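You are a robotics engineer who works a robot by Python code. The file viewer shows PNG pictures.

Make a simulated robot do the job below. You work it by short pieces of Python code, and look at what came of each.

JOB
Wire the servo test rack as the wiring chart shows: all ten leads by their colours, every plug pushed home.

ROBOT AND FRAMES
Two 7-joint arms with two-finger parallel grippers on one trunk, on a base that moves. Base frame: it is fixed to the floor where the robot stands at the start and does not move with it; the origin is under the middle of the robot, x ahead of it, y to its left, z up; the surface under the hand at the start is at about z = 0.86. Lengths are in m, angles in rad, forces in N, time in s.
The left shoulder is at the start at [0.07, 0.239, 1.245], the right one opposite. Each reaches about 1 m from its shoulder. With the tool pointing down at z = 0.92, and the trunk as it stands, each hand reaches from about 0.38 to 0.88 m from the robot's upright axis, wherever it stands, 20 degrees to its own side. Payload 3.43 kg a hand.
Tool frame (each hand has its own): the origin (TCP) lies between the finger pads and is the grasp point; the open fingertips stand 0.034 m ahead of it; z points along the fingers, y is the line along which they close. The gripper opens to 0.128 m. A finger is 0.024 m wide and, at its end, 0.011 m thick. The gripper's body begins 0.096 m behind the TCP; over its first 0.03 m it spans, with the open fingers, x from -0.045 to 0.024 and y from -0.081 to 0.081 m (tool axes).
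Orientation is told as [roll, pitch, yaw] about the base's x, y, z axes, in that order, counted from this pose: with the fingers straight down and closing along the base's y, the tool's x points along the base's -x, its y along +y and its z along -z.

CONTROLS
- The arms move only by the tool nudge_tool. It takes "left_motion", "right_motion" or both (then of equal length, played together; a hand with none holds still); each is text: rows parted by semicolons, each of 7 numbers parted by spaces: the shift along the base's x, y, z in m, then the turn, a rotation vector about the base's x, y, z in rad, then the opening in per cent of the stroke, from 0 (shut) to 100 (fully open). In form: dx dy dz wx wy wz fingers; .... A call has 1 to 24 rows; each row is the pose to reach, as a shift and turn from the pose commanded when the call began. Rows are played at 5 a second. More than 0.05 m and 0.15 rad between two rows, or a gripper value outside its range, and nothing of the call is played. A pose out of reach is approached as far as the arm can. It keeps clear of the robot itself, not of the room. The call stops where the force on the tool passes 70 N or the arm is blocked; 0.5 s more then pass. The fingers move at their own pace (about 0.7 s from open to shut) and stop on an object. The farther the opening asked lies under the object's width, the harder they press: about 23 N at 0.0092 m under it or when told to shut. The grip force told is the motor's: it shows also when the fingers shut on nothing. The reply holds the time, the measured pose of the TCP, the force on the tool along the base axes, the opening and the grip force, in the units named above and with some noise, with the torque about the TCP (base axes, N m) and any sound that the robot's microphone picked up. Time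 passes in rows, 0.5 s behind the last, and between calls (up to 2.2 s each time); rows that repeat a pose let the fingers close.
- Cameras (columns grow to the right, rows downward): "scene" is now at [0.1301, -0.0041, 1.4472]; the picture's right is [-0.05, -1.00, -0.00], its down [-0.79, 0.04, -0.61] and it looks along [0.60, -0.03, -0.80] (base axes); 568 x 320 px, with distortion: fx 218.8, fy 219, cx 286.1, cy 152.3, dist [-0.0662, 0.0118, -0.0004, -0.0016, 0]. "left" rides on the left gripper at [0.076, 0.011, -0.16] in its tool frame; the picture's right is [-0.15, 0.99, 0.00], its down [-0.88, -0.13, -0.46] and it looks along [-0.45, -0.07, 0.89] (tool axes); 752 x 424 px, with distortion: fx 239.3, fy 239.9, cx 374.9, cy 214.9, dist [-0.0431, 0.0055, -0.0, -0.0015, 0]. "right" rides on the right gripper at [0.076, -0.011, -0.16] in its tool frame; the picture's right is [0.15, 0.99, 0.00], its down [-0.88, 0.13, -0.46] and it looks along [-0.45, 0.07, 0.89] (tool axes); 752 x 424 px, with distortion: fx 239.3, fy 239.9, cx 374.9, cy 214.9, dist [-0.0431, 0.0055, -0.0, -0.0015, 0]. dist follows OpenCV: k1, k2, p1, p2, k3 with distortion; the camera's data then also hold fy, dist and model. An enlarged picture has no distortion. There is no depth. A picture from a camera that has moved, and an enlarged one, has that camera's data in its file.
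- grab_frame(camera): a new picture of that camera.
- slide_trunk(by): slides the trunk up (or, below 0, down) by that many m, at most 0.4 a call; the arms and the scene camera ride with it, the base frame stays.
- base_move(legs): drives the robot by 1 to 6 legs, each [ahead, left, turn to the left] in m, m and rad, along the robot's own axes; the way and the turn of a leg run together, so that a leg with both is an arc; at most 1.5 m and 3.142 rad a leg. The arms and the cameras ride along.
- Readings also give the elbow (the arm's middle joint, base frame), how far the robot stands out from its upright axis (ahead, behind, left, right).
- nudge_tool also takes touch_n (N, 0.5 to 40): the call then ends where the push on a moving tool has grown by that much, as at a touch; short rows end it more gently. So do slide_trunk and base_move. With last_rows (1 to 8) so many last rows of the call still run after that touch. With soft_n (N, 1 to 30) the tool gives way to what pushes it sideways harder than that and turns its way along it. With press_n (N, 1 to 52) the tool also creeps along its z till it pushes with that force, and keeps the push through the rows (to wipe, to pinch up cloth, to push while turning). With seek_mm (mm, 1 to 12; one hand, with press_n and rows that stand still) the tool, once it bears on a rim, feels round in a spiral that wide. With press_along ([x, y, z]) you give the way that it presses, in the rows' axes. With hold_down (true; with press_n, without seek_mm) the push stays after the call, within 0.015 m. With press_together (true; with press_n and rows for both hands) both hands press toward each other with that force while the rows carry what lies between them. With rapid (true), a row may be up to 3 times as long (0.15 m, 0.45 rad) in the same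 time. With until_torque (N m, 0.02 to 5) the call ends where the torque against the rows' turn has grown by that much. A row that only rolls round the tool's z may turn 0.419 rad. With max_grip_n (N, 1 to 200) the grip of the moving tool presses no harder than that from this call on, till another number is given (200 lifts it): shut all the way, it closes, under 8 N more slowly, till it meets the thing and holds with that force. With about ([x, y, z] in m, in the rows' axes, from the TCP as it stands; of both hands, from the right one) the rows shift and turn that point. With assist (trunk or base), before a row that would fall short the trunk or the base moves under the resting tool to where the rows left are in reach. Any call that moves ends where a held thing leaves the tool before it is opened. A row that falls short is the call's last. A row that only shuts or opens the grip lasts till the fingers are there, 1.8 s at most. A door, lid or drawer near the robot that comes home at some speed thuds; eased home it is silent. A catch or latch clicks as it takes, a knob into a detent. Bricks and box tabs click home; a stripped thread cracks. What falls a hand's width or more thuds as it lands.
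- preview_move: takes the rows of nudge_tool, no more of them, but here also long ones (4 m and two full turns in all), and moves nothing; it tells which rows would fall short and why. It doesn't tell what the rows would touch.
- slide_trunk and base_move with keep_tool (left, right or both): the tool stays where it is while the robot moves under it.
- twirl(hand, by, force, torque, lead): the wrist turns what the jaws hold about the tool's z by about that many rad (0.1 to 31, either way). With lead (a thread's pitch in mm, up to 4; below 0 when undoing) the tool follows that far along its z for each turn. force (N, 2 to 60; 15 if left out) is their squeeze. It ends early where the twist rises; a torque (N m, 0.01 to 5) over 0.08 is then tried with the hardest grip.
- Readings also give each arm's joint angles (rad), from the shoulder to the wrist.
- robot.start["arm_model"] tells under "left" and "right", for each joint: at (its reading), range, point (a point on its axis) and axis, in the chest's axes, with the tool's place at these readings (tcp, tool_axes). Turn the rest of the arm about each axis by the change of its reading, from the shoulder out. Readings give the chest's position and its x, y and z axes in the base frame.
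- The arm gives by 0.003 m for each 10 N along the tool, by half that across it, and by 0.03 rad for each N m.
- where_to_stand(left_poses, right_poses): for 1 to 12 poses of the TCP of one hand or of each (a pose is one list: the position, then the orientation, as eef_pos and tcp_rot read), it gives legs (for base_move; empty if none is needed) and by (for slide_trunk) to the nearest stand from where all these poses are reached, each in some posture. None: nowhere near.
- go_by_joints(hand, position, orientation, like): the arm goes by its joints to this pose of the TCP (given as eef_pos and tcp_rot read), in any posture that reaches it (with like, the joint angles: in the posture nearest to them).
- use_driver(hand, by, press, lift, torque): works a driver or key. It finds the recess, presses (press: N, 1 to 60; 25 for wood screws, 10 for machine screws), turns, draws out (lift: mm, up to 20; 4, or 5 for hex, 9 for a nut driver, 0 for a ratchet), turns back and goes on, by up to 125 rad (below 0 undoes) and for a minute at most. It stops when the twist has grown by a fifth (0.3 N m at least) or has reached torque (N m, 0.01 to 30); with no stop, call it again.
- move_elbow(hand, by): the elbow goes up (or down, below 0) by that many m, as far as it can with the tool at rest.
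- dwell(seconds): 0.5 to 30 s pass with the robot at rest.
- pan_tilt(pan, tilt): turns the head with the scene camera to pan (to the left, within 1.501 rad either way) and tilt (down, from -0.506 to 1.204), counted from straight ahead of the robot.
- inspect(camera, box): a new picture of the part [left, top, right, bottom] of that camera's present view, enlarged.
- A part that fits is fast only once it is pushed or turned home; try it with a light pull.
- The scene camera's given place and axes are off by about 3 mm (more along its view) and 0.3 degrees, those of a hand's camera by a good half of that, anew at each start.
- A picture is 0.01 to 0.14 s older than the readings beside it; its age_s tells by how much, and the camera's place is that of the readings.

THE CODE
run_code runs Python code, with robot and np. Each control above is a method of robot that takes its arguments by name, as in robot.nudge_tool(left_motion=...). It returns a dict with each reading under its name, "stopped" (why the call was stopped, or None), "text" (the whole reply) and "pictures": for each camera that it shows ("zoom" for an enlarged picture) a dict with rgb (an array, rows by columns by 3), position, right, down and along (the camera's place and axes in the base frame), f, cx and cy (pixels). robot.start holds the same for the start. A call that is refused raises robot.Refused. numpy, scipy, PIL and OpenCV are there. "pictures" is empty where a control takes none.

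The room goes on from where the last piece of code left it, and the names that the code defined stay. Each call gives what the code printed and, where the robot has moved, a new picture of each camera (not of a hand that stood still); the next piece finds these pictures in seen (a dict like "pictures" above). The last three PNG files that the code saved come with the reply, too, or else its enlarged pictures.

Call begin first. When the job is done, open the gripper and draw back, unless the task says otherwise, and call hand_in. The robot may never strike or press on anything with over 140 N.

Request:
begin()

```text
The code runs in /workdir/runs/start0.
t: 0.0
left_eef_pos: [0.6251, 0.2032, 1.2088]
left_tcp_rot: [0.0, 0.002, 0.0]
left_wrist_force: [0.3, -0.2, 0.1]
left_wrist_torque: [-0.02, 0.0, -0.06]
left_gripper_width: 0.1282
left_grasp_force: 0.1
left_joint angles: [1.913, 0.62, -1.552, 1.587, 1.854, -1.778, 0.998]
left_elbow: [0.4166, 0.4617, 1.3692]
right_eef_pos: [0.4962, -0.3405, 1.1531]
right_tcp_rot: [-0.001, 0.001, 0.001]
right_wrist_force: [-1.0, 0.6, 0.2]
right_wrist_torque: [0.0, 0.01, -0.01]
right_gripper_width: 0.1282
right_grasp_force: 0.0
right_joint angles: [-0.478, 2.354, 0.476, 2.056, 2.143, -1.159, 0.738]
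right_elbow: [0.2412, -0.5299, 1.5098]
trunk travel left (down, up): [-0.725, 0.215]
robot x, y, heading: [0.0004, 0.0021, 0.005]
stands out: [0.679, 0.299, 0.535, 0.621]
chest position: [0.005, -0.0009, 1.2452]
chest axes: [[1.0, 0.0, -0.0039], [0.0, 1.0, 0.0004], [0.0039, -0.0004, 1.0]]
head pan, tilt: [-0.045, 0.916]
at 0 s; pictures: scene, right, left
```

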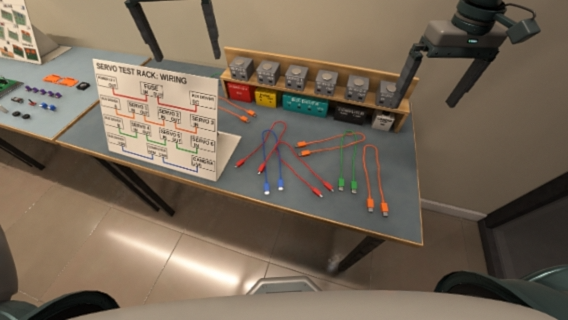

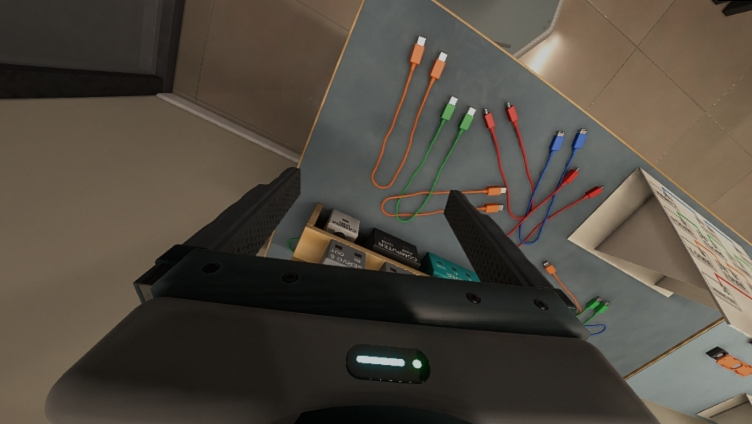

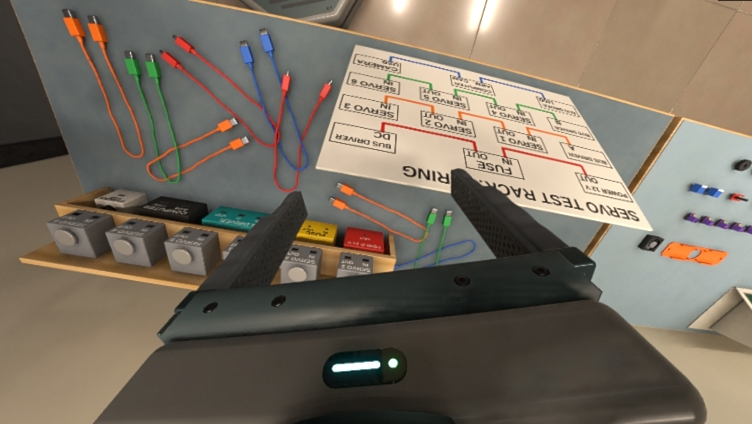

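```python
print(robot.start.keys())
print(robot.start['arm_model'])
for k,v in robot.start['pictures'].items(): print(k,{a:b for a,b in v.items() if a!='rgb'})
r=robot.inspect(camera='scene',box=[85,50,245,190])
r=robot.inspect(camera='scene',box=[215,40,320,130])
r=robot.inspect(camera='scene',box=[305,50,420,140])
print({a:b for a,b in r['pictures']['zoom'].items() if a!='rgb'}, r['pictures']['zoom']['rgb'].shape)
```

```text
dict_keys(['stopped', 'text', 't', 'left_eef_pos', 'left_tcp_rot', 'left_wrist_force', 'left_wrist_torque', 'left_gripper_width', 'left_grasp_force', 'left_joint angles', 'left_elbow', 'right_eef_pos', 'right_tcp_rot', 'right_wrist_force', 'right_wrist_torque', 'right_gripper_width', 'right_grasp_force', 'right_joint angles', 'right_elbow', 'trunk travel left (down, up)', 'robot x, y, heading', 'stands out', 'chest position', 'chest axes', 'head pan, tilt', 'pictures', 'arm_model'])
{'left': {'at': [1.91218, 0.62029, -1.5523, 1.58685, 1.85406, -1.77849, 0.99885], 'range': [[-1.15192, 2.96706], [-0.40143, 2.56563], [-2.56563, 2.56563], [0.03491, 2.51327], [-2.86234, 2.86234], [-2.00713, 2.00713], [-3.00197, 3.00197]], 'point': [[0.0652, 0.1638, 0.0005], [0.0652, 0.24, 0.0005], [0.1636, 0.3147, 0.0359], [0.4109, 0.4625, 0.1254], [0.493, 0.3925, 0.1571], [0.614, 0.2042, 0.2051], [0.6143, 0.2041, 0.1501]], 'axis': [[0.0, -1.0, 0.0004], [-0.3384, 0.0004, 0.941], [-0.7657, -0.5814, -0.2751], [0.3485, -0.0155, -0.9372], [-0.5283, 0.8227, -0.21], [-0.8408, -0.5413, -0.0055], [-0.0067, 0.0004, 1.0]], 'slides': [False, False, False, False, False, False, False], 'tcp': [0.6156, 0.2041, -0.0309], 'tool_axes': [[-1.0, 0.0, -0.0067], [0.0, 1.0, -0.0004], [0.0067, -0.0004, -1.0]]}, 'right': {'at': [-0.47822, 2.35462, 0.47717, 2.05635, 2.14326, -1.15872, 0.73862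], 'range': [[-1.15192, 2.96706], [-0.40143, 2.56563], [-2.56563, 2.56563], [0.03491, 2.51327], [-2.86234, 2.86234], [-2.00713, 2.00713], [-3.00197, 3.00197]], 'point': [[0.0652, -0.1627, 0.0007], [0.0652, -0.2389, 0.0007], [0.1066, -0.3299, 0.0815], [0.234, -0.5316, 0.2661], [0.3308, -0.4806, 0.2398], [0.4864, -0.3394, 0.1491], [0.4868, -0.3394, 0.0941]], 'axis': [[0.0, -1.0, 0.0004], [-0.8896, 0.0002, 0.4568], [0.3225, -0.708, 0.6283], [-0.1212, 0.6274, 0.7692], [0.6798, 0.6171, -0.3963], [0.6736, -0.7391, 0.0046], [0.0066, -0.0003, -1.0]], 'slides': [False, False, False, False, False, False, False], 'tcp': [0.488, -0.3395, -0.0869], 'tool_axes': [[-1.0, -0.0005, -0.0066], [-0.0005, 1.0, -0.0003], [0.0066, -0.0003, -1.0]]}}
scene {'position': array([ 0.1301, -0.0041,  1.4472]), 'right': array([-4.620e-02, -9.989e-01, -3.000e-04]), 'down': array([-0.7949,  0.0369, -0.6056]), 'along': array([ 0.605 , -0.0278, -0.7957]), 'f': 218.8, 'cx': 286.1, 'cy': 152.3, 'fy': 219.0, 'dist': array([-0.0662,  0.0118, -0.0004, -0.0016,  0.    ]), 'model': 'radial', 'age_s': 0.034}
right {'position': array([ 0.4217, -0.3518,  1.3131]), 'right': array([-1.48e-01,  9.89e-01,  9.00e-04]), 'down': array([0.8806, 0.1314, 0.4552]), 'along': array([ 0.4501,  0.0682, -0.8904]), 'f': 239.3, 'cx': 374.9, 'cy': 214.9, 'fy': 239.9, 'dist': array([-0.0431,  0.0055, -0.    , -0.0015,  0.    ]), 'model': 'radial', 'age_s': 0.024}
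left {'position': array([0.55  , 0.2124, 1.3676]), 'right': array([0.1484, 0.9889, 0.001 ]), 'down': array([ 0.8811, -0.1327,  0.454 ]), 'along': array([ 0.4491, -0.0666, -0.891 ]), 'f': 239.3, 'cx': 374.9, 'cy': 214.9, 'fy': 239.9, 'dist': array([-0.0431,  0.0055, -0.    , -0.0015,  0.    ]), 'model': 'radial', 'age_s': 0.033}
{'position': array([ 0.1301, -0.0041,  1.4472]), 'right': array([-4.620e-02, -9.989e-01, -3.000e-04]), 'down': array([-0.7949,  0.0369, -0.6056]), 'along': array([ 0.605 , -0.0278, -0.7957]), 'f': 742.1, 'cx': 15.0, 'cy': 360.6, 'age_s': 0.034} (319, 568, 3)
at 0 s; pictures: 002_zoom.png, 003_zoom.png, 004_zoom.png
```

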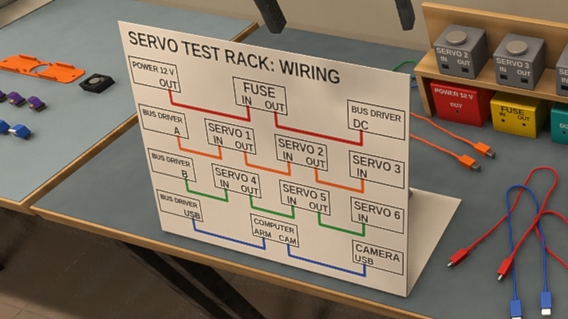

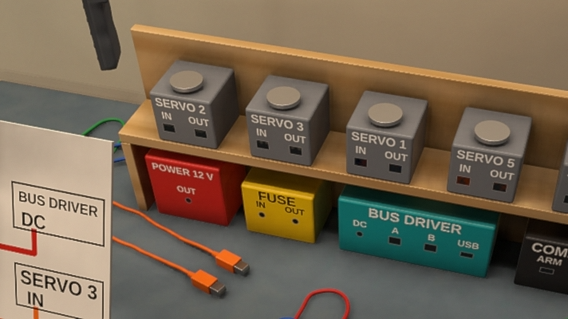

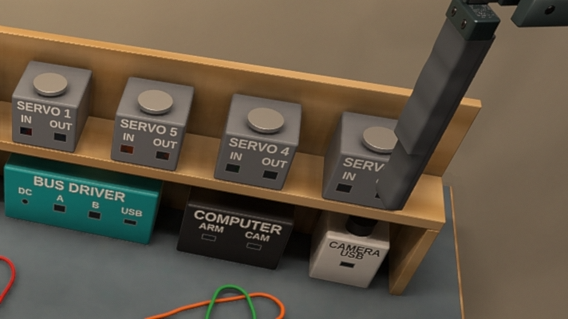

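```python
import cv2, numpy as np
from PIL import Image
from scipy.spatial.transform import Rotation as Rot
def save(img,name,scale=1):
    im=Image.fromarray(img)
    if scale!=1: im=im.resize((int(im.width*scale),int(im.height*scale)),Image.LANCZOS)
    im.save(name)
r=robot.inspect(camera='left',box=[50,0,190,100])
r=robot.inspect(camera='left',box=[200,20,350,160])
r=robot.inspect(camera='left',box=[320,170,490,280])
```

```text
at 0 s; pictures: 005_zoom.png, 006_zoom.png, 007_zoom.png
```

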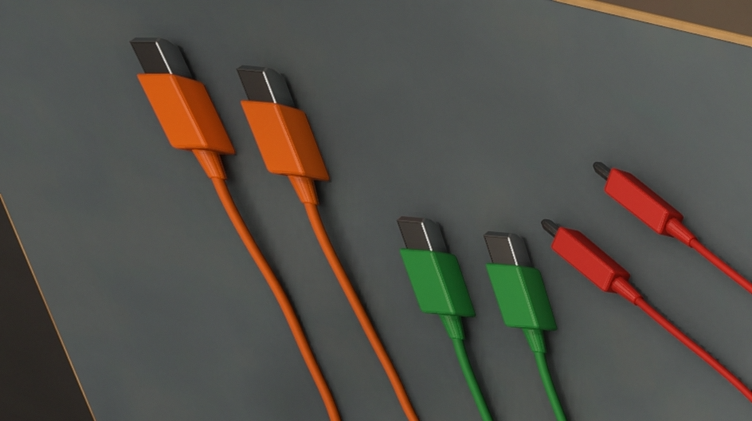

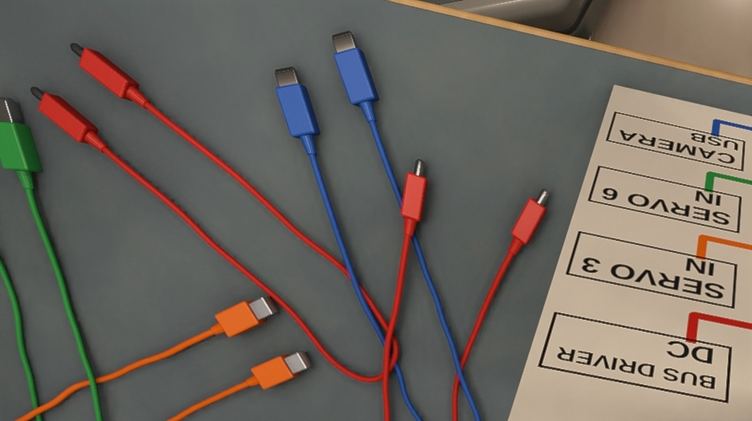

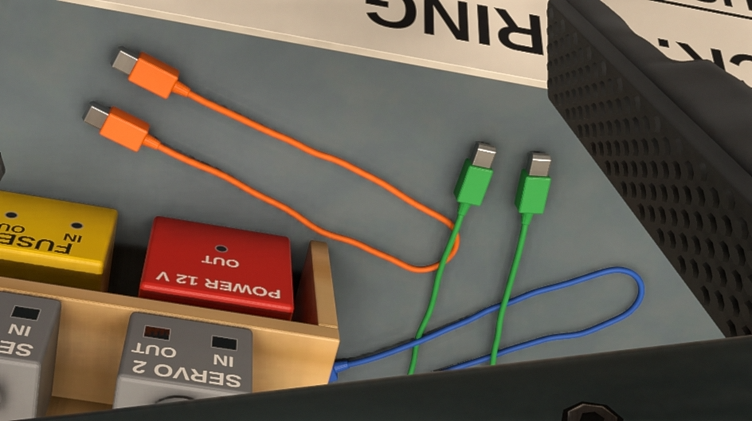

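```python
r=robot.inspect(camera='right',box=[390,25,530,140])
r=robot.inspect(camera='right',box=[470,110,620,230])
r=robot.inspect(camera='scene',box=[220,110,410,225])
```

```text
at 0 s; pictures: 008_zoom.png, 009_zoom.png, 010_zoom.png
```

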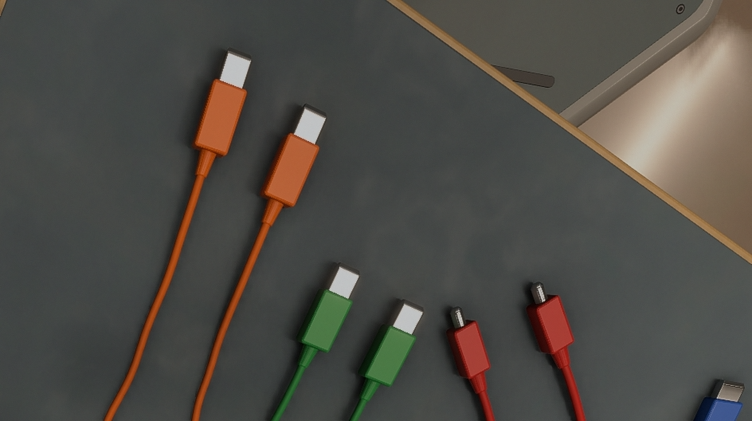

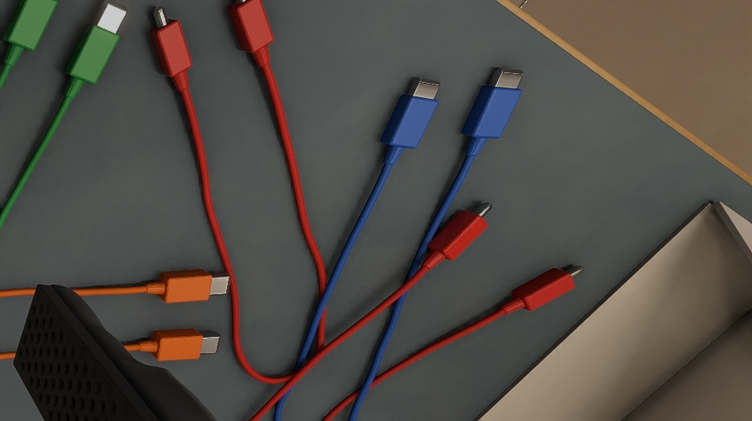

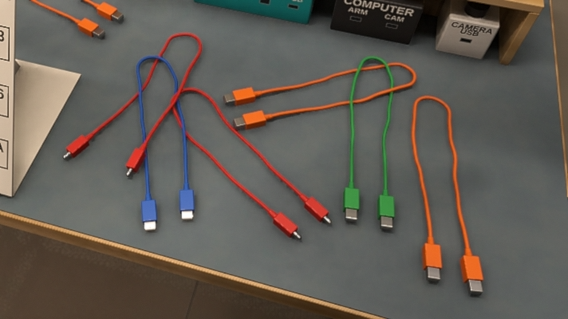

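```python
src='''
import cv2, numpy as np
from PIL import Image, ImageDraw
from scipy.spatial.transform import Rotation as Rot
def save(img,name,scale=1):
    im=Image.fromarray(np.ascontiguousarray(img))
    if scale!=1: im=im.resize((int(im.width*scale),int(im.height*scale)),Image.LANCZOS)
    im.save(name)
def camR(c):
    R=np.array([c['right'],c['down'],c['along']],float)
    u,s,vt=np.linalg.svd(R); return u@vt
def proj(c,P):
    P=np.asarray(P,float); sh=P.shape[:-1]
    q=(P.reshape(-1,3)-np.asarray(c['position']))@camR(c).T
    z=np.where(q[:,2]>1e-4,q[:,2],1e-4)
    x=q[:,0]/z; y=q[:,1]/z
    if c.get('dist') is not None:
        k1,k2,p1,p2,k3=c['dist']; r2=x*x+y*y
        f=1+k1*r2+k2*r2*r2+k3*r2**3
        x,y=x*f+2*p1*x*y+p2*(r2+2*x*x), y*f+p1*(r2+2*y*y)+2*p2*x*y
    return np.stack([x*c['f']+c['cx'],y*c.get('fy',c['f'])+c['cy']],-1).reshape(sh+(2,))
def ray(c,uv):
    xd=(uv[0]-c['cx'])/c['f']; yd=(uv[1]-c['cy'])/c.get('fy',c['f']); x,y=xd,yd
    if c.get('dist') is not None:
        k1,k2,p1,p2,k3=c['dist']
        for i in range(30):
            r2=x*x+y*y; f=1+k1*r2+k2*r2*r2+k3*r2**3
            x,y=(xd-2*p1*x*y-p2*(r2+2*x*x))/f,(yd-p1*(r2+2*y*y)-2*p2*x*y)/f
    d=camR(c).T@np.array([x,y,1.]); return d/np.linalg.norm(d)
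def onplane(c,uv,p0,n):
    d=ray(c,uv); o=np.asarray(c['position']); n=np.asarray(n,float)
    return o+d*((np.asarray(p0)-o)@n)/(d@n)
def onz(c,uv,z): return onplane(c,uv,[0,0,z],[0,0,1])
def tri(obs):
    A=np.zeros((3,3)); b=np.zeros(3)
    for c,uv in obs:
        d=ray(c,uv); M=np.eye(3)-np.outer(d,d); A+=M; b+=M@np.asarray(c['position'])
    p=np.linalg.solve(A,b)
    return p,[float(np.linalg.norm(proj(c,p)-uv)) for c,uv in obs]
def rectify(c,o,ex,ey,w,h,res):
    uu,vv=np.meshgrid(np.arange(w),np.arange(h))
    P=np.asarray(o)+uu[...,None]*res*np.asarray(ex)+vv[...,None]*res*np.asarray(ey)
    uv=proj(c,P).astype(np.float32)
    return cv2.remap(c['rgb'],uv[...,0],uv[...,1],cv2.INTER_CUBIC)
def topmap(c,z,x0,x1,y0,y1,res=0.001,grid=0.1):
    w=int((y1-y0)/res);h=int((x1-x0)/res)
    im=rectify(c,[x1,y1,z],[0,-1,0],[-1,0,0],w,h,res).copy()
    if grid:
        for x in np.arange(np.ceil(x0/grid)*grid,x1,grid):
            v=int(round((x1-x)/res)); cv2.line(im,(0,v),(12,v),(255,255,0),1); cv2.putText(im,'%.2f'%x,(14,v+4),0,0.4,(255,255,0),1)
            for y in np.arange(np.ceil(y0/grid)*grid,y1,grid):
                u=int(round((y1-y)/res)); cv2.drawMarker(im,(u,v),(255,255,0),0,6,1)
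        for y in np.arange(np.ceil(y0/grid)*grid,y1,grid):
            u=int(round((y1-y)/res)); cv2.putText(im,'%.2f'%y,(u-15,12),0,0.4,(255,255,0),1)
    return im
'''
open('lib0.py','w').write(src); exec(src)
P0=robot.start['pictures']
for k in P0: save(topmap(P0[k],0.86,0.25,1.05,-0.55,0.65,0.0012),f'top_{k}.png')
```

```text
at 0 s; pictures: top_scene.png, top_right.png, top_left.png
```

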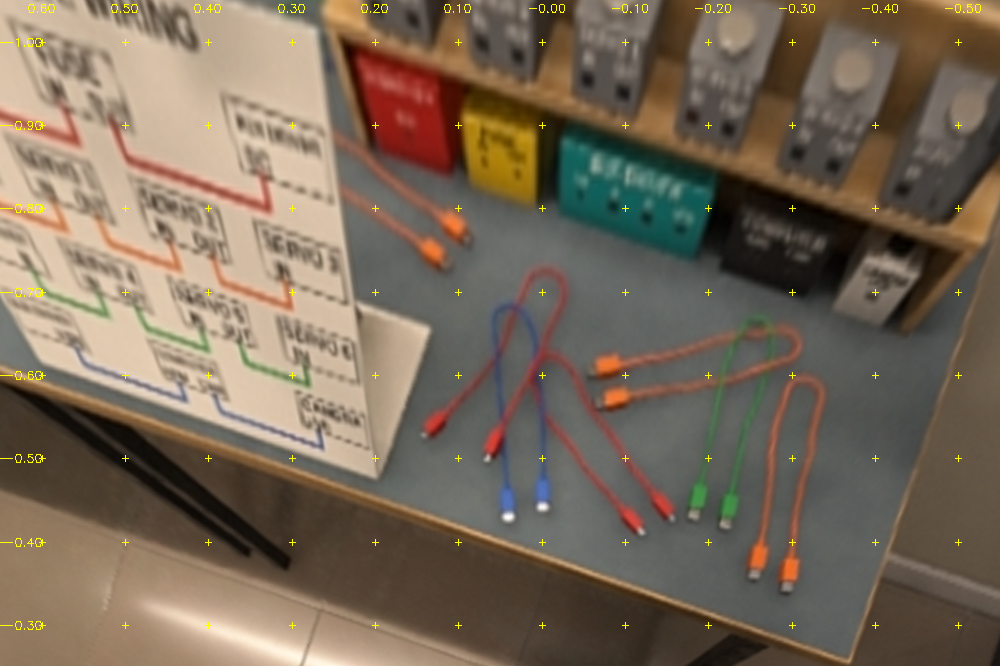

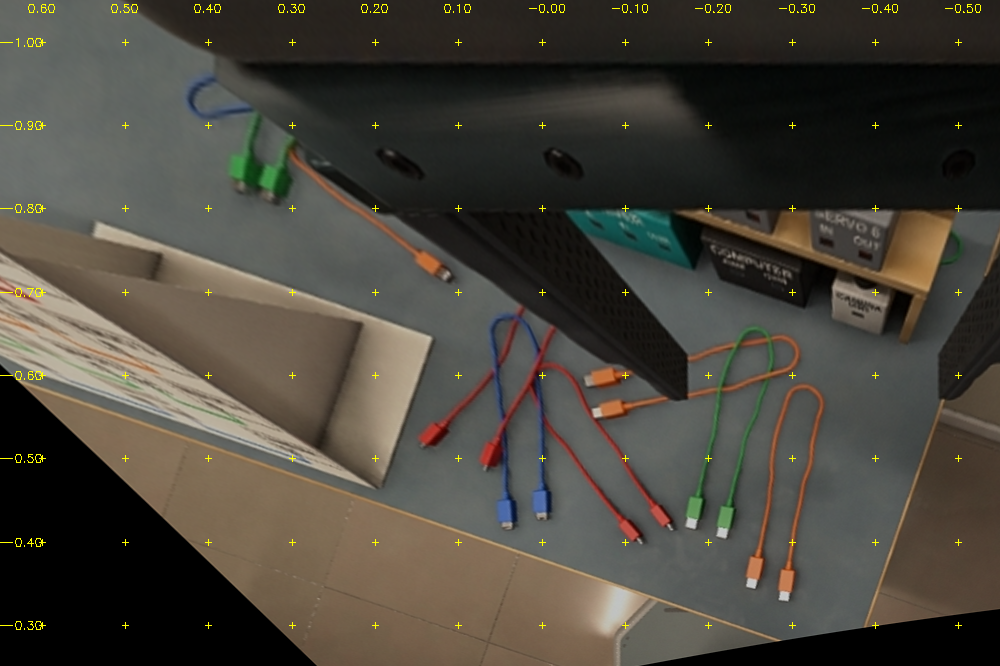

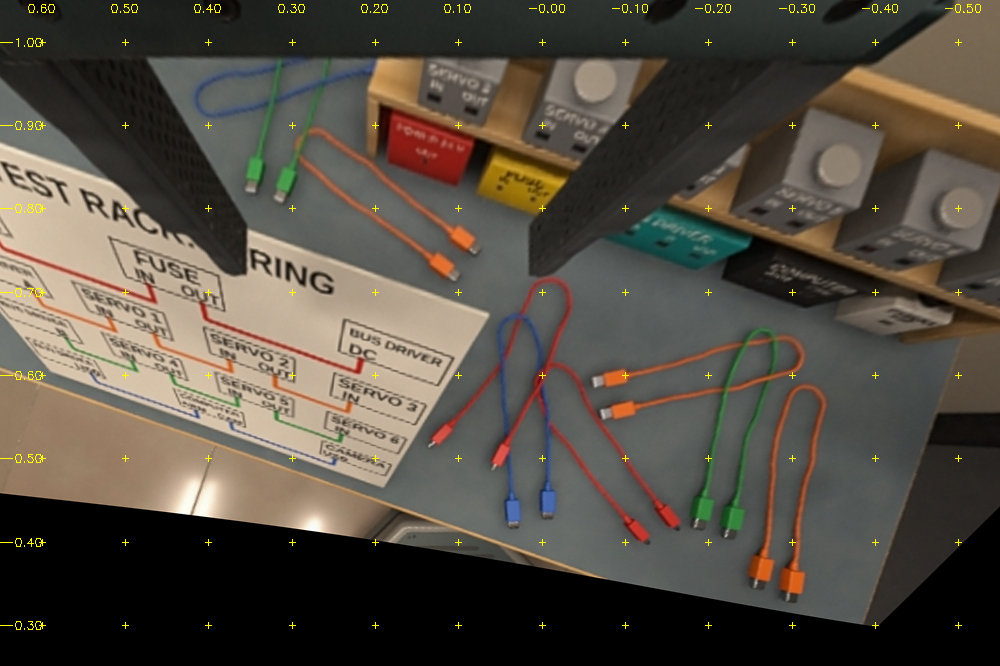

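```python
S=P0['scene'];L=P0['left'];Rr=P0['right']
for uv in [(422,245),(60,139),(130,53),(20,35),(200,60),(411,113)]:
    print(uv,onz(S,uv,0.86).round(3))
# plug triangulation: orange near-right plug body centre
print(tri([(S,(384.5,208)),(L,(75,24)),(Rr,(417,55))]))
print(tri([(S,(267,186.5)),(L,(266,42)),(Rr,(580,140))]))
save(S['rgb'],'s.png',2.5)
save(Rr['rgb'][150:330,240:500],'r.png',4)
```

```text
(422, 245) [ 0.254 -0.368  0.86 ]
(60, 139) [0.678 0.822 0.86 ]
(130, 53) [1.301 0.8   0.86 ]
(20, 35) [1.628 1.682 0.86 ]
(200, 60) [1.189 0.387 0.86 ]
(411, 113) [ 0.751 -0.536  0.86 ]
(array([ 0.3560239 , -0.29184563,  0.86788809]), [1.2788030421740724, 2.6084841351612558, 1.075818959235786])
(array([0.43913039, 0.03745197, 0.871354  ]), [1.3249180526754925, 0.6683873643537, 2.2273104783347355])
at 0 s; pictures: s.png, r.png
```

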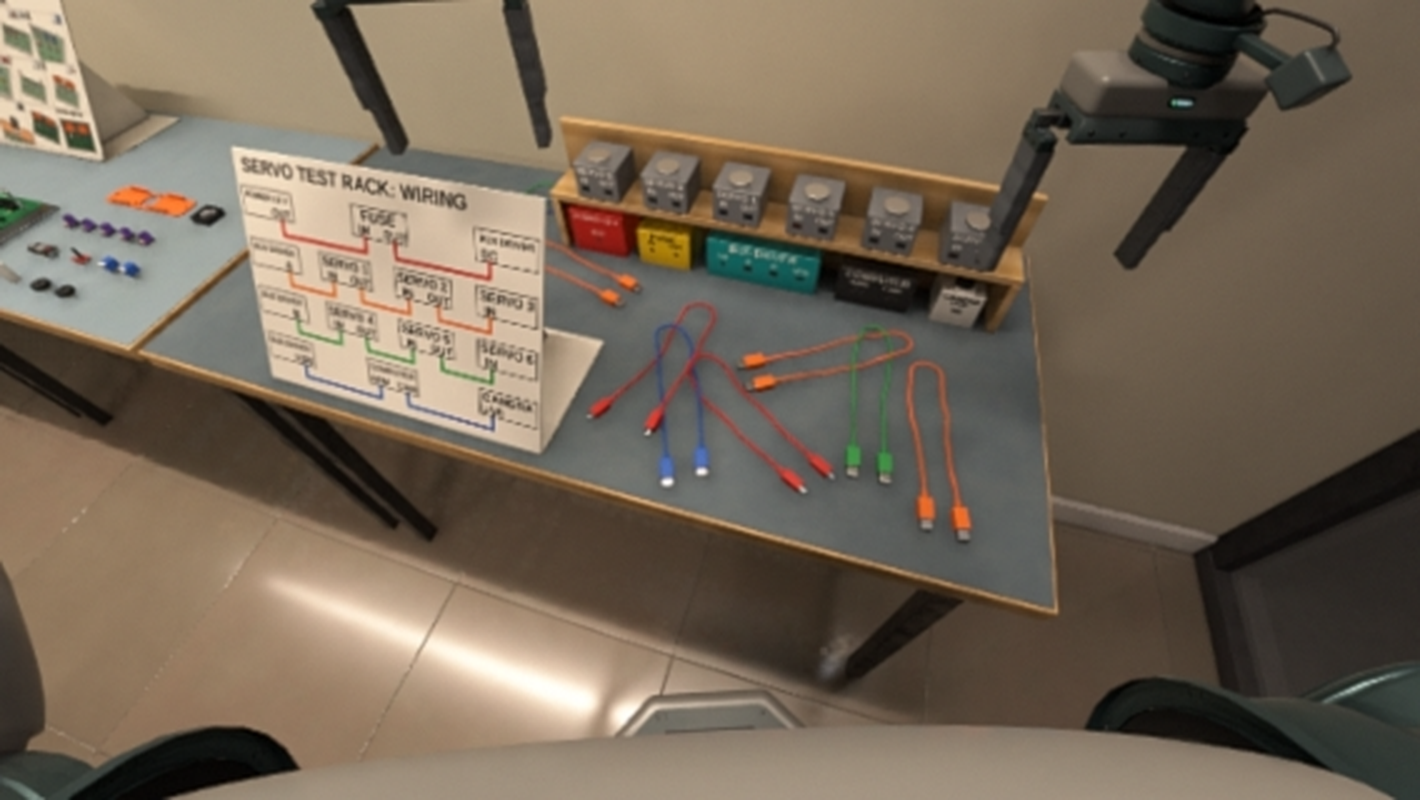

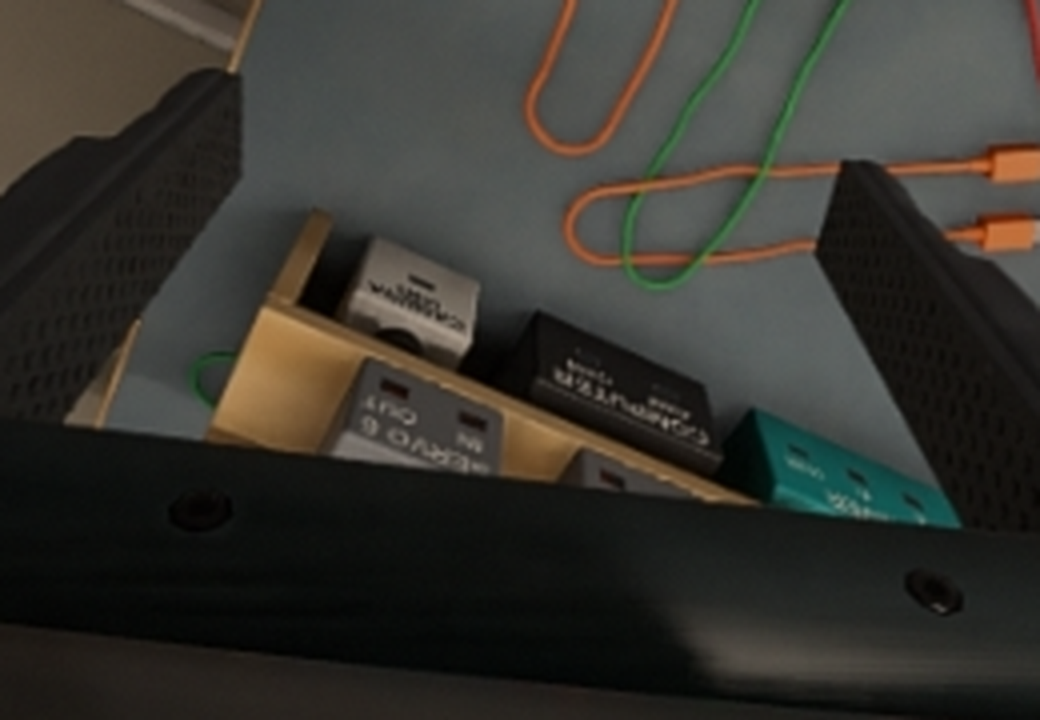

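```python
src1='''
PSI=-0.342
RW=Rot.from_euler('z',PSI).as_matrix()   # W -> base
R0=np.diag([-1.,1.,-1.])
ST={'r':None}
def upd(r):
    if 'left_eef_pos' in r: ST['r']=r
    return r
def camW(c):
    d=dict(c)
    for k in ['position','right','down','along']: d[k]=RW.T@np.asarray(c[k],float)
    return d
def pose(h,r=None):
    r=r or ST['r']
    return RW.T@np.array(r[h+'_eef_pos']), RW.T@Rot.from_euler('xyz',r[h+'_tcp_rot']).as_matrix()@R0
def force(h,r=None):
    r=r or ST['r']; return RW.T@np.array(r[h+'_wrist_force'])
def ori(yaw=0,tilt=0,roll=0):
    # degrees; tilt>0: fingers point forward (along the yawed u)
    return Rot.from_euler('xyz',[roll,-tilt,yaw],degrees=True).as_matrix()@R0
def ypr(R):
    e=Rot.from_matrix(R@R0.T).as_euler('xyz',degrees=True); return np.array([e[2],-e[1],e[0]])
def basepose(p,R):
    return list(map(float,RW@np.asarray(p))),list(map(float,Rot.from_matrix(RW@R@R0.T).as_euler('xyz')))
OPEN={'left':100,'right':100}
def pct(w): return float(np.clip(w/0.128*100,0,100))
def mkrows(h,wps,step=0.04,astep=0.12,hold=0):
    p0,Rc=pose(h); rows=[]; pp,Rp=p0,Rc; g=OPEN[h]
    for wp in wps:
        p=pp if wp[0] is None else np.asarray(wp[0],float); R=Rp if wp[1] is None else wp[1]
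        if len(wp)>2 and wp[2] is not None: g=wp[2]
        rv=Rot.from_matrix(R@Rp.T).as_rotvec()
        n=max(1,int(np.ceil(max(np.linalg.norm(p-pp)/step,np.linalg.norm(rv)/astep))))
        for i in range(1,n+1):
            rows.append((pp+(p-pp)*i/n,Rot.from_rotvec(rv*i/n).as_matrix()@Rp,g))
        pp,Rp=p,R
    rows+= [rows[-1]]*hold
    return rows
def rowtext(rows,p0,Rc):
    return '; '.join(' '.join('%.5f'%x for x in list(RW@(p-p0))+list(RW@Rot.from_matrix(R@Rc.T).as_rotvec()))+' %.2f'%g for p,R,g in rows)
def move(h,wps,step=0.04,astep=0.12,hold=0,quiet=False,**kw):
    rows=mkrows(h,wps,step,astep,hold); p0,Rc=pose(h)
    while rows:
        ch,rows=rows[:24],rows[24:]
        r=upd(robot.nudge_tool(**{h+'_motion':rowtext(ch,p0,Rc)},**kw))
        OPEN[h]=ch[-1][2]; p0,Rc=ch[-1][0],ch[-1][1]
        if r['stopped']:
            print('STOPPED',r['stopped']); break
    if not quiet: rep(h)
    return r
def prev(h,wps):
    p0,Rc=pose(h); rows=mkrows(h,wps,10,10)
    r=robot.preview_move(**{h+'_motion':rowtext(rows,p0,Rc)}); print(r['text']); return r
def rep(h):
    r=ST['r']; p,R=pose(h)
    print(h,'t=%.0f'%r['t'],'p',p.round(4),'ypr',ypr(R).round(1),'F',force(h).round(1),'w',r[h+'_gripper_width'],'g',r[h+'_grasp_force'],'elb',(RW.T@np.array(r[h+'_elbow'])).round(2),'q',np.round(r[h+'_joint angles'],2))
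def grab(cam):
    r=robot.grab_frame(camera=cam); upd(r); return camW(r['pictures'][cam])
def zoom(cam,box):
    r=robot.inspect(camera=cam,box=[int(round(b)) for b in box]); return camW(r['pictures']['zoom'])
np.set_printoptions(suppress=True,linewidth=200)
'''
open('lib1.py','w').write(src1); exec(src1)
upd(robot.start)
r=upd(robot.slide_trunk(by=0.08)); 
r=upd(robot.base_move(legs=[[0,0,-0.347]])); print(r['text'])
rep('left');rep('right')
```

```text
t: 3.4
left_eef_pos: [0.6568, -0.0255, 1.2879]
left_tcp_rot: [-0.002, 0.001, -0.354]
left_wrist_force: [0.2, 0.4, -0.3]
left_wrist_torque: [0.01, -0.02, 0.0]
left_gripper_width: 0.1282
left_grasp_force: 0.1
left_joint angles: [1.911, 0.62, -1.55, 1.587, 1.854, -1.78, 1.0]
left_elbow: [0.5509, 0.288, 1.4513]
right_eef_pos: [0.3487, -0.4916, 1.2335]
right_tcp_rot: [0.0, 0.002, -0.354]
right_wrist_force: [0.3, 0.5, -0.4]
right_wrist_torque: [-0.02, -0.01, -0.01]
right_gripper_width: 0.1282
right_grasp_force: 0.1
right_joint angles: [-0.478, 2.354, 0.476, 2.056, 2.145, -1.159, 0.738]
right_elbow: [0.0376, -0.584, 1.5889]
trunk travel left (down, up): [-0.805, 0.135]
robot x, y, heading: [0.0021, 0.0007, -0.358]
stands out: [0.68, 0.299, 0.536, 0.619]
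chest position: [0.0051, -0.0015, 1.3242]
chest axes: [[0.9375, -0.3479, -0.004], [0.3479, 0.9375, -0.0004], [0.0039, -0.001, 1.0]]
head pan, tilt: [-0.045, 0.916]
left t=3 p [0.6273 0.1962 1.2879] ypr [-0.7 -0.1 -0.1] F [ 0.1  0.4 -0.3] w 0.1282 g 0.1 elb [0.42 0.46 1.45] q [ 1.91  0.62 -1.55  1.59  1.85 -1.78  1.  ]
right t=3 p [ 0.4934 -0.3462  1.2335] ypr [-0.7 -0.1 -0. ] F [ 0.1  0.6 -0.4] w 0.1282 g 0.1 elb [ 0.23 -0.54  1.59] q [-0.48  2.35  0.48  2.06  2.14 -1.16  0.74]
at 3 s; pictures: scene, right, left
```

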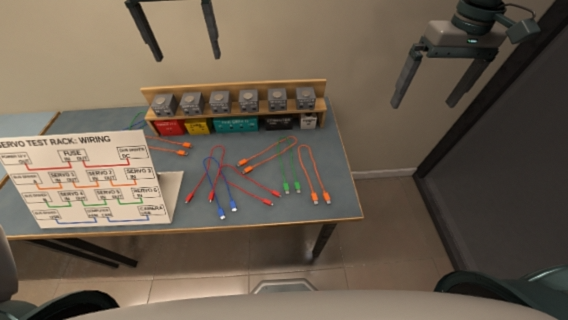

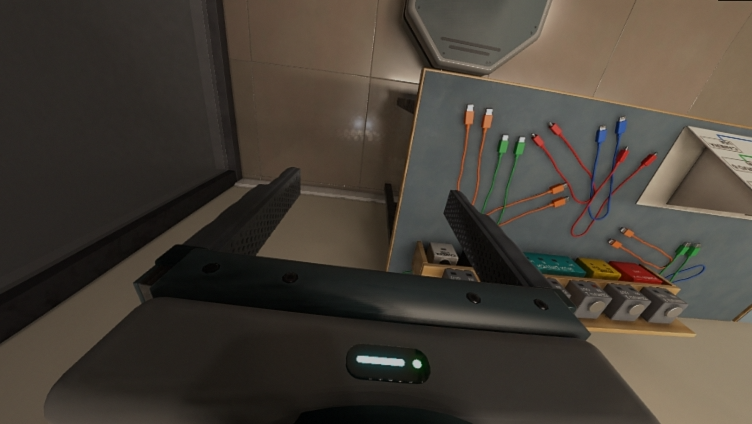

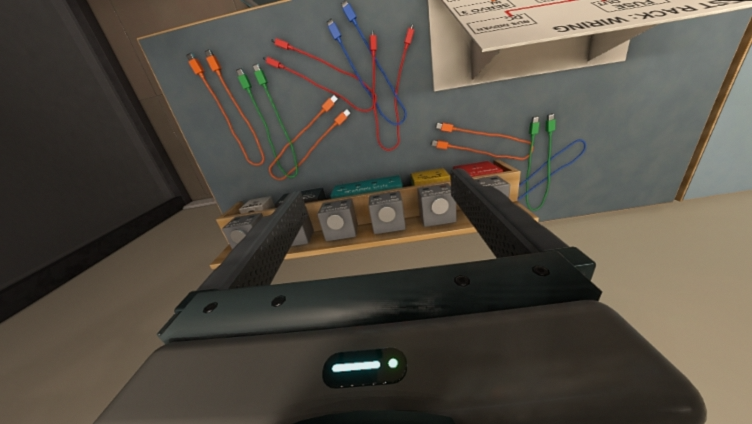

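```python
S1,L1,R1=[camW(seen[k]) for k in ['scene','left','right']]
S0,L0,Rr0=[camW(P0[k]) for k in ['scene','left','right']]
print('wall floor',onz(S1,(380,178),0.0).round(3),onz(Rr0,(200,124),0).round(3),onz(R1,(300,186),0).round(3))
print('table',[onz(S1,uv,0.86).round(3) for uv in [(364,218),(10,237),(331,104),(100,108)]],onz(L1,(600,211),0.86))
print('chart top right',tri([(S1,(143,130)),(S0,(218,78.5)),(L0,(315,168)),(L1,(483,51))]))
print('chart top left',tri([(S0,(92.5,59)),(L0,(653,230))]))
print('chart base',onz(L1,(434,91),0.86),onz(L1,(628,62),0.86),onz(S1,(171,224),0.86))
print('rack top left',tri([(S1,(141,88)),(S0,(224,47)),(R1,(696,335))]))
print('rack top right',tri([(S1,(327,79)),(S0,(419,78)),(L1,(210,267)),(L0,(20,261))]))
print('shelf front left',tri([(S1,(145,119)),(S0,(220,77)),(L1,(521,171)),(L0,(396,258))]))
save(topmap(L1,0.86,0.3,1.05,-0.3,0.9,0.0012),'top_l.png')
```

```text
wall floor [ 0.982 -0.825  0.   ] [ 1.067 -0.938  0.   ] [ 0.982 -0.745  0.   ]
table [array([ 0.363, -0.266,  0.86 ]), array([0.353, 0.853, 0.86 ]), array([ 0.906, -0.26 ,  0.86 ]), array([0.954, 0.834, 0.86 ])] [0.93717387 0.79524106 0.86      ]
chart top right (array([0.52624782, 0.33788104, 1.12896514]), [0.43301262170308275, 0.8777370771385239, 0.907541065342411, 1.4501942373034604])
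chart top left (array([0.5213847 , 0.75547107, 1.12651575]), [0.8804135069390145, 2.2929943357450524])
chart base [0.56609705 0.33858112 0.86      ] [0.56701878 0.76738179 0.86      ] [0.3777365 0.340146  0.86     ]
rack top left (array([0.81132299, 0.48515213, 1.05161083]), [1.2178511010546909, 0.8446129509483407, 2.161950806144618])
rack top right (array([ 0.8229719 , -0.19553163,  1.04868043]), [1.223035943695992, 0.789645977811808, 1.0876364723010663, 2.7607514413778644])
shelf front left (array([0.73832206, 0.48586528, 0.97038057]), [0.5825641105824678, 0.42661913254228684, 0.7360538464373367, 1.5168385308038022])
at 3 s; pictures: top_l.png
```

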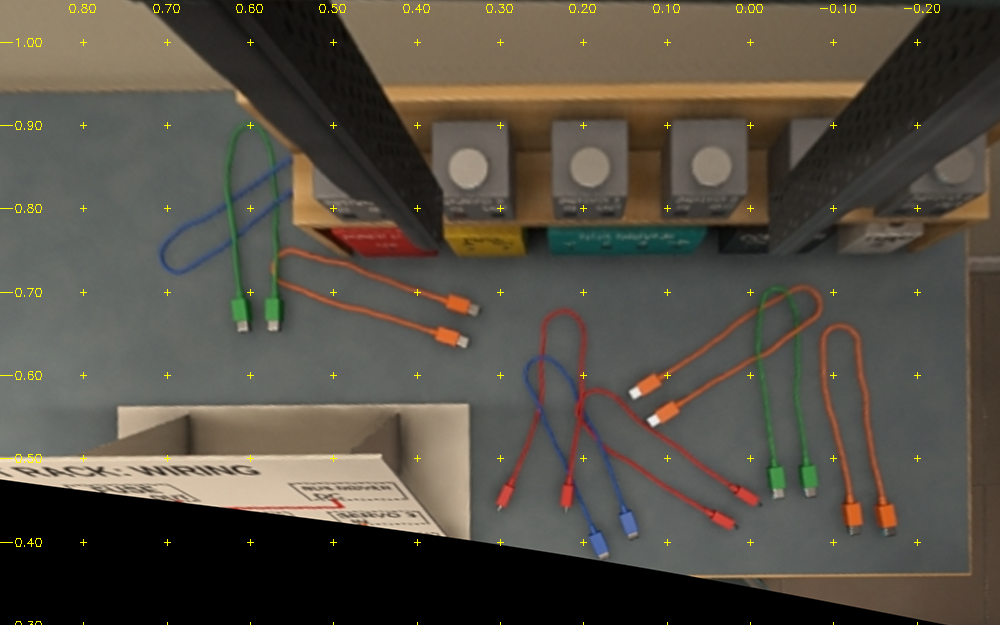

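```python
r=upd(robot.base_move(legs=[[0.06,0.12,0.016]])); print(r['robot x, y, heading'],r['stopped'])
rep('left');rep('right')
prev('right',[([0.65,-0.25,1.23],ori(45,0)),([0.82,-0.22,1.2],ori(90,0))])
prev('left',[([0.75,0.45,1.28],ori(-45,0)),([0.82,0.55,1.22],ori(-90,0))])
```

```text
[0.0999, 0.091, -0.334] None
left t=6 p [0.6829 0.3247 1.2902] ypr [ 0.4 -0.1  0.1] F [ 0.4 -0.1 -0.5] w 0.1282 g 0.1 elb [0.48 0.58 1.45] q [ 1.91  0.62 -1.55  1.59  1.85 -1.78  1.  ]
right t=6 p [ 0.5592 -0.2193  1.234 ] ypr [ 0.4 -0.2  0.1] F [0.2 0.1 0.4] w 0.1282 g 0.0 elb [ 0.31 -0.41  1.59] q [-0.48  2.35  0.48  2.06  2.14 -1.16  0.74]
right hand would fall short: row 2 (row 2: joint 1, 2 at its end (1 is at the shoulder); short by 0.016 m and 0.07 rad; another posture of the arm reaches the last pose; with assist the robot looks for a place from which the rows are in reach)
every row is in reach
at 6 s; pictures: scene, right, left
```

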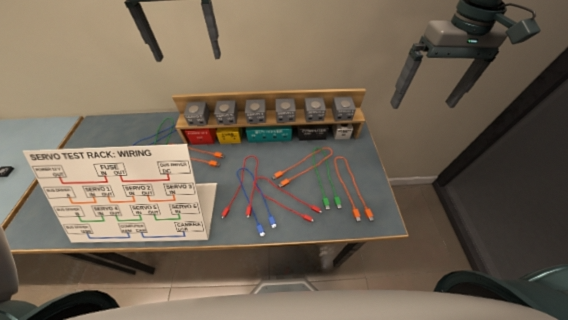

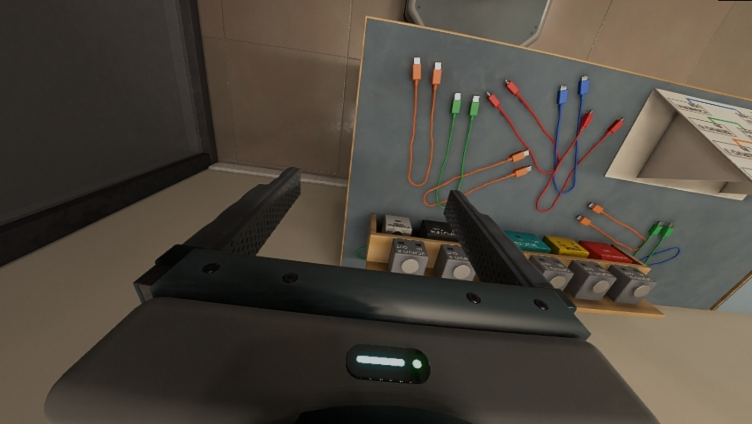

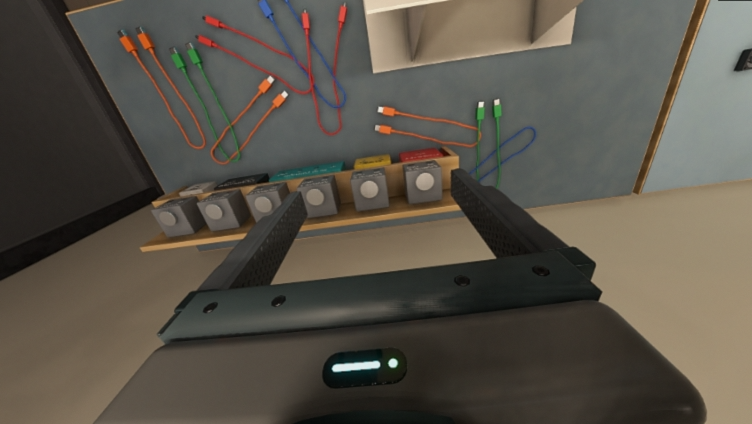

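```python
r=move('left',[([0.75,0.45,1.28],ori(-45,0)),([0.81,0.50,1.22],ori(-95,0))])
L2=grab('left'); print(L2['position'])
save(topmap(L2,0.86,0.5,1.05,-0.3,0.9,0.0012),'top_l.png')
```

```text
left t=10 p [0.8097 0.5007 1.2184] ypr [-94.8   0.2  -0.3] F [ 0.4 -0.4  0.2] w 0.1282 g 0.0 elb [0.49 0.59 1.39] q [ 1.74  0.64 -1.52  1.01  1.61 -1.77 -1.28]
[0.82750611 0.57523669 1.3784    ]
at 10 s; pictures: scene, left, top_l.png
```

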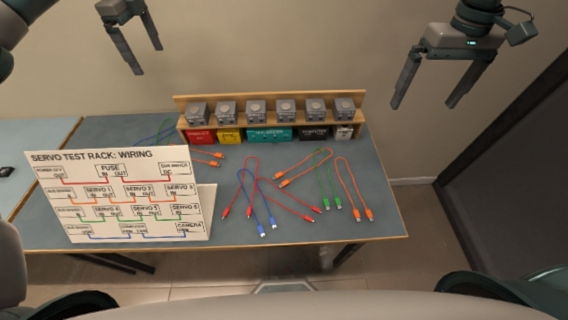

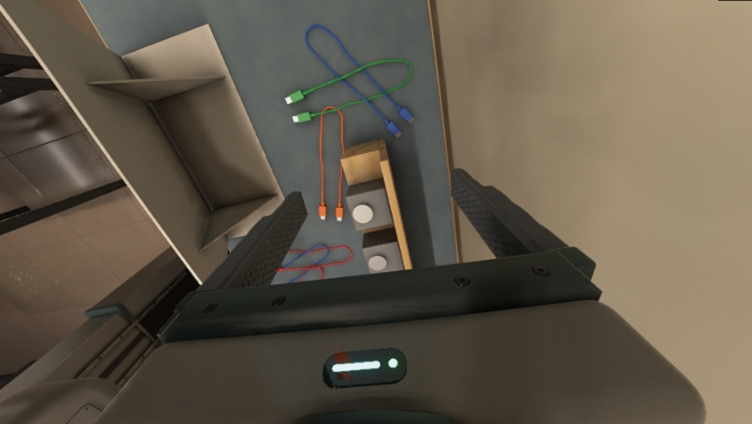

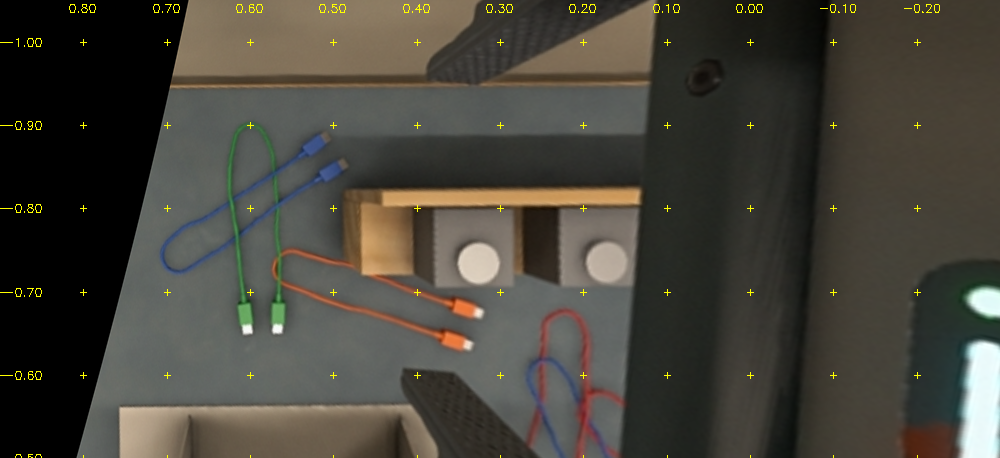

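```python
prev('left',[([0.81,0.05,1.22],ori(-100,0))])
r=move('left',[([0.81,0.03,1.22],ori(-100,0))])
L3=grab('left'); print(L3['position'])
save(topmap(L3,0.86,0.3,1.05,-0.4,0.6,0.001),'top_l.png')
```

```text
every row is in reach
left t=13 p [0.8134 0.0292 1.223 ] ypr [-100.    -0.3    0.1] F [-0.1 -0.3  0. ] w 0.1282 g 0.1 elb [0.52 0.2  1.4 ] q [ 1.76 -0.3  -1.48  0.33  1.59 -1.74 -1.11]
[0.83729262 0.10137553 1.3821    ]
at 13 s; pictures: scene, left, top_l.png
```

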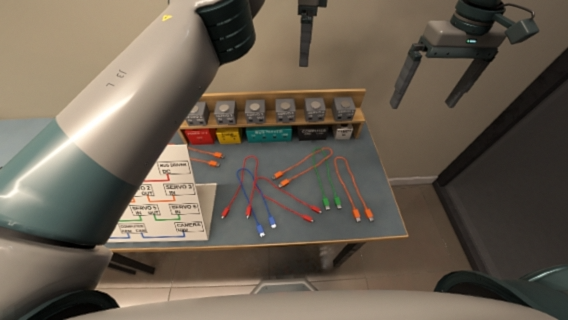

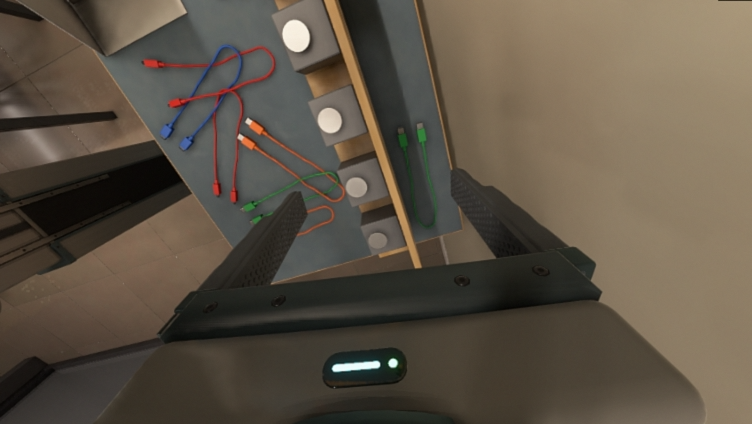

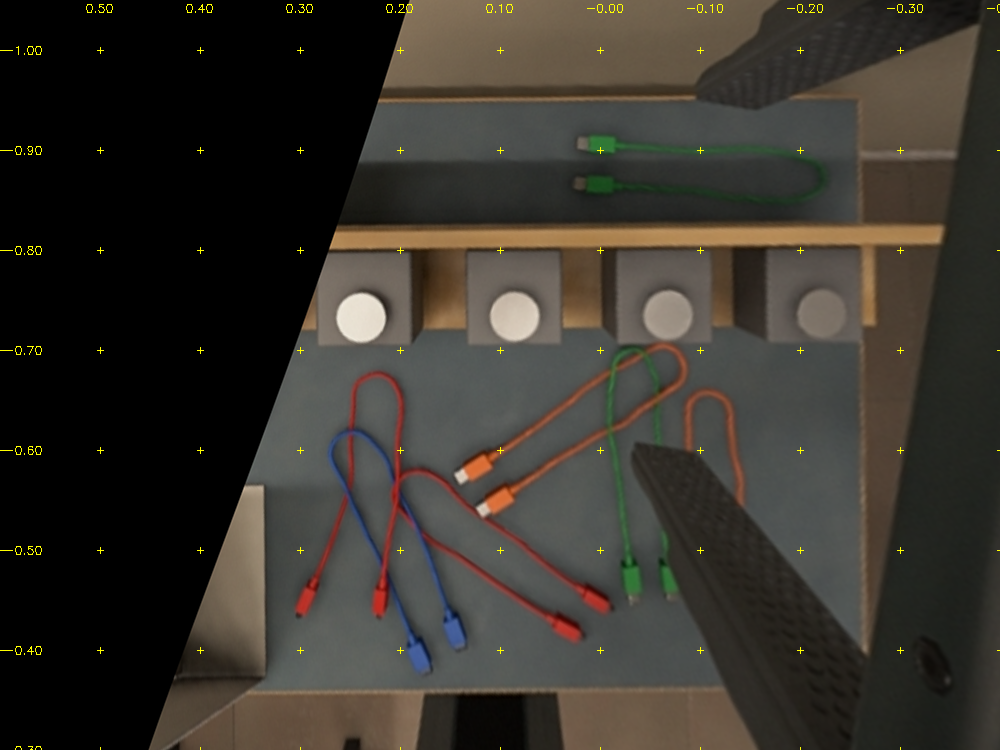

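```python
r=move('left',[([0.72,0.35,1.25],ori(-45,0)),([0.55,0.5,1.30],ori(0,0))])
src2='''
AM=robot.start['arm_model']
def chestW(r=None):
    r=r or ST['r']; A=np.array(r['chest axes']).T; u,s,vt=np.linalg.svd(A)
    return RW.T@np.array(r['chest position']), RW.T@(u@vt)
def _rod(a,t):
    K=np.array([[0,-a[2],a[1]],[a[2],0,-a[0]],[-a[1],a[0],0]]); return np.eye(3)+np.sin(t)*K+(1-np.cos(t))*K@K
_AM={h:(np.array(AM[h]['at']),np.array(AM[h]['point']),np.array(AM[h]['axis'])/np.linalg.norm(AM[h]['axis'],axis=1)[:,None],np.array(AM[h]['tcp']),np.array(AM[h]['tool_axes']).T,np.array(AM[h]['range'])) for h in ['left','right']}
def fk(h,q,ch=None):
    at,pt,ax,tcp,TA,rg=_AM[h]; t,R=ch or chestW(); t=np.array(t,float); ps=[];axs=[]
    for i in range(7):
        ps.append(R@pt[i]+t); axs.append(R@ax[i])
        Ri=_rod(ax[i],q[i]-at[i]); t=t+R@(pt[i]-Ri@pt[i]); R=R@Ri
    return R@tcp+t,R@TA,np.array(ps),np.array(axs)
def ik(h,p,R,q0,ch=None,it=60,center=0.0):
    rg=_AM[h][5]; q=np.array(q0,float); ch=ch or chestW()
    for k in range(it):
        pp,RR,ps,axs=fk(h,q,ch)
        e=np.r_[p-pp,0.3*Rot.from_matrix(R@RR.T).as_rotvec()]
        if np.linalg.norm(e)<2e-4 and (center==0 or k>it*0.6): break
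        J=np.r_[np.cross(axs,pp-ps).T,0.3*axs.T]
        Jp=J.T@np.linalg.inv(J@J.T+1e-4*np.eye(6)); dq=Jp@e
        if center and k<it*0.6:
            x=(q-rg.mean(1))/((rg[:,1]-rg[:,0])/2); dq+=(np.eye(7)-Jp@J)@(-center*x**5)
        dq*=min(1,0.4/np.abs(dq).max()); q=np.clip(q+dq,rg[:,0]+0.02,rg[:,1]-0.02)
    return q,np.linalg.norm(e)
def margin(h,q):
    rg=_AM[h][5]; return float(np.min(np.minimum(q-rg[:,0],rg[:,1]-q)))
def iks(h,p,R,n=30,ch=None,seed=0):
    rs=np.random.RandomState(seed); rg=_AM[h][5]; out=[]
    for i in range(n):
        q,e=ik(h,np.asarray(p,float),R,rs.uniform(rg[:,0],rg[:,1]),ch,80,0.3)
        if e<1e-3 and all(np.abs(q-o).max()>0.4 for o in out): out.append(q)
    return sorted(out,key=lambda q:-margin(h,q))
'''
open('lib2.py','w').write(src2); exec(src2)
for h in ['left','right']:
    print(fk(h,ST['r'][h+'_joint angles'])[0],pose(h)[0])
print(chestW())
for q in iks('right',[0.68,0.1,0.93],ori(0,30)):
    print(q.round(2),round(margin('right',q),2),fk('right',q)[2][3].round(2))
```

```text
left t=17 p [0.5466 0.5031 1.3008] ypr [ 0.1  0.2 -0.1] F [0.6 0.5 0.4] w 0.1282 g 0.1 elb [0.32 0.73 1.42] q [ 1.99  1.11 -1.5   1.96  1.92 -1.9   0.9 ]
[0.54318415 0.50234079 1.30243722] [0.54664498 0.50306393 1.3008    ]
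[ 0.55567294 -0.21748107  1.23479987] [ 0.56110967 -0.21741073  1.2325    ]
(array([0.06452969, 0.11839839, 1.3241    ]), array([[ 0.99996858, -0.00728418,  0.00312611],
       [ 0.00728296,  0.9999734 ,  0.00040138],
       [-0.00312895, -0.0003786 ,  0.99999503]]))
[ 1.24  0.34 -1.68  1.84  0.68 -1.45  1.61] 0.56 [ 0.52 -0.23  1.19]
[ 1.4   0.31 -1.89  1.84 -2.38  1.33 -1.39] 0.48 [ 0.54 -0.22  1.24]
[ 0.75  0.24 -1.04  1.84  0.32 -1.75  1.09] 0.26 [ 0.43 -0.19  1.03]
[ 0.47 -0.02 -0.61  1.84 -0.05 -1.81  0.61] 0.2 [ 0.35 -0.09  0.96]
[ 0.35 -0.25 -0.37  1.84  2.84  1.76 -2.86] 0.02 [ 0.3  -0.    0.95]
at 17 s; pictures: scene, left
```

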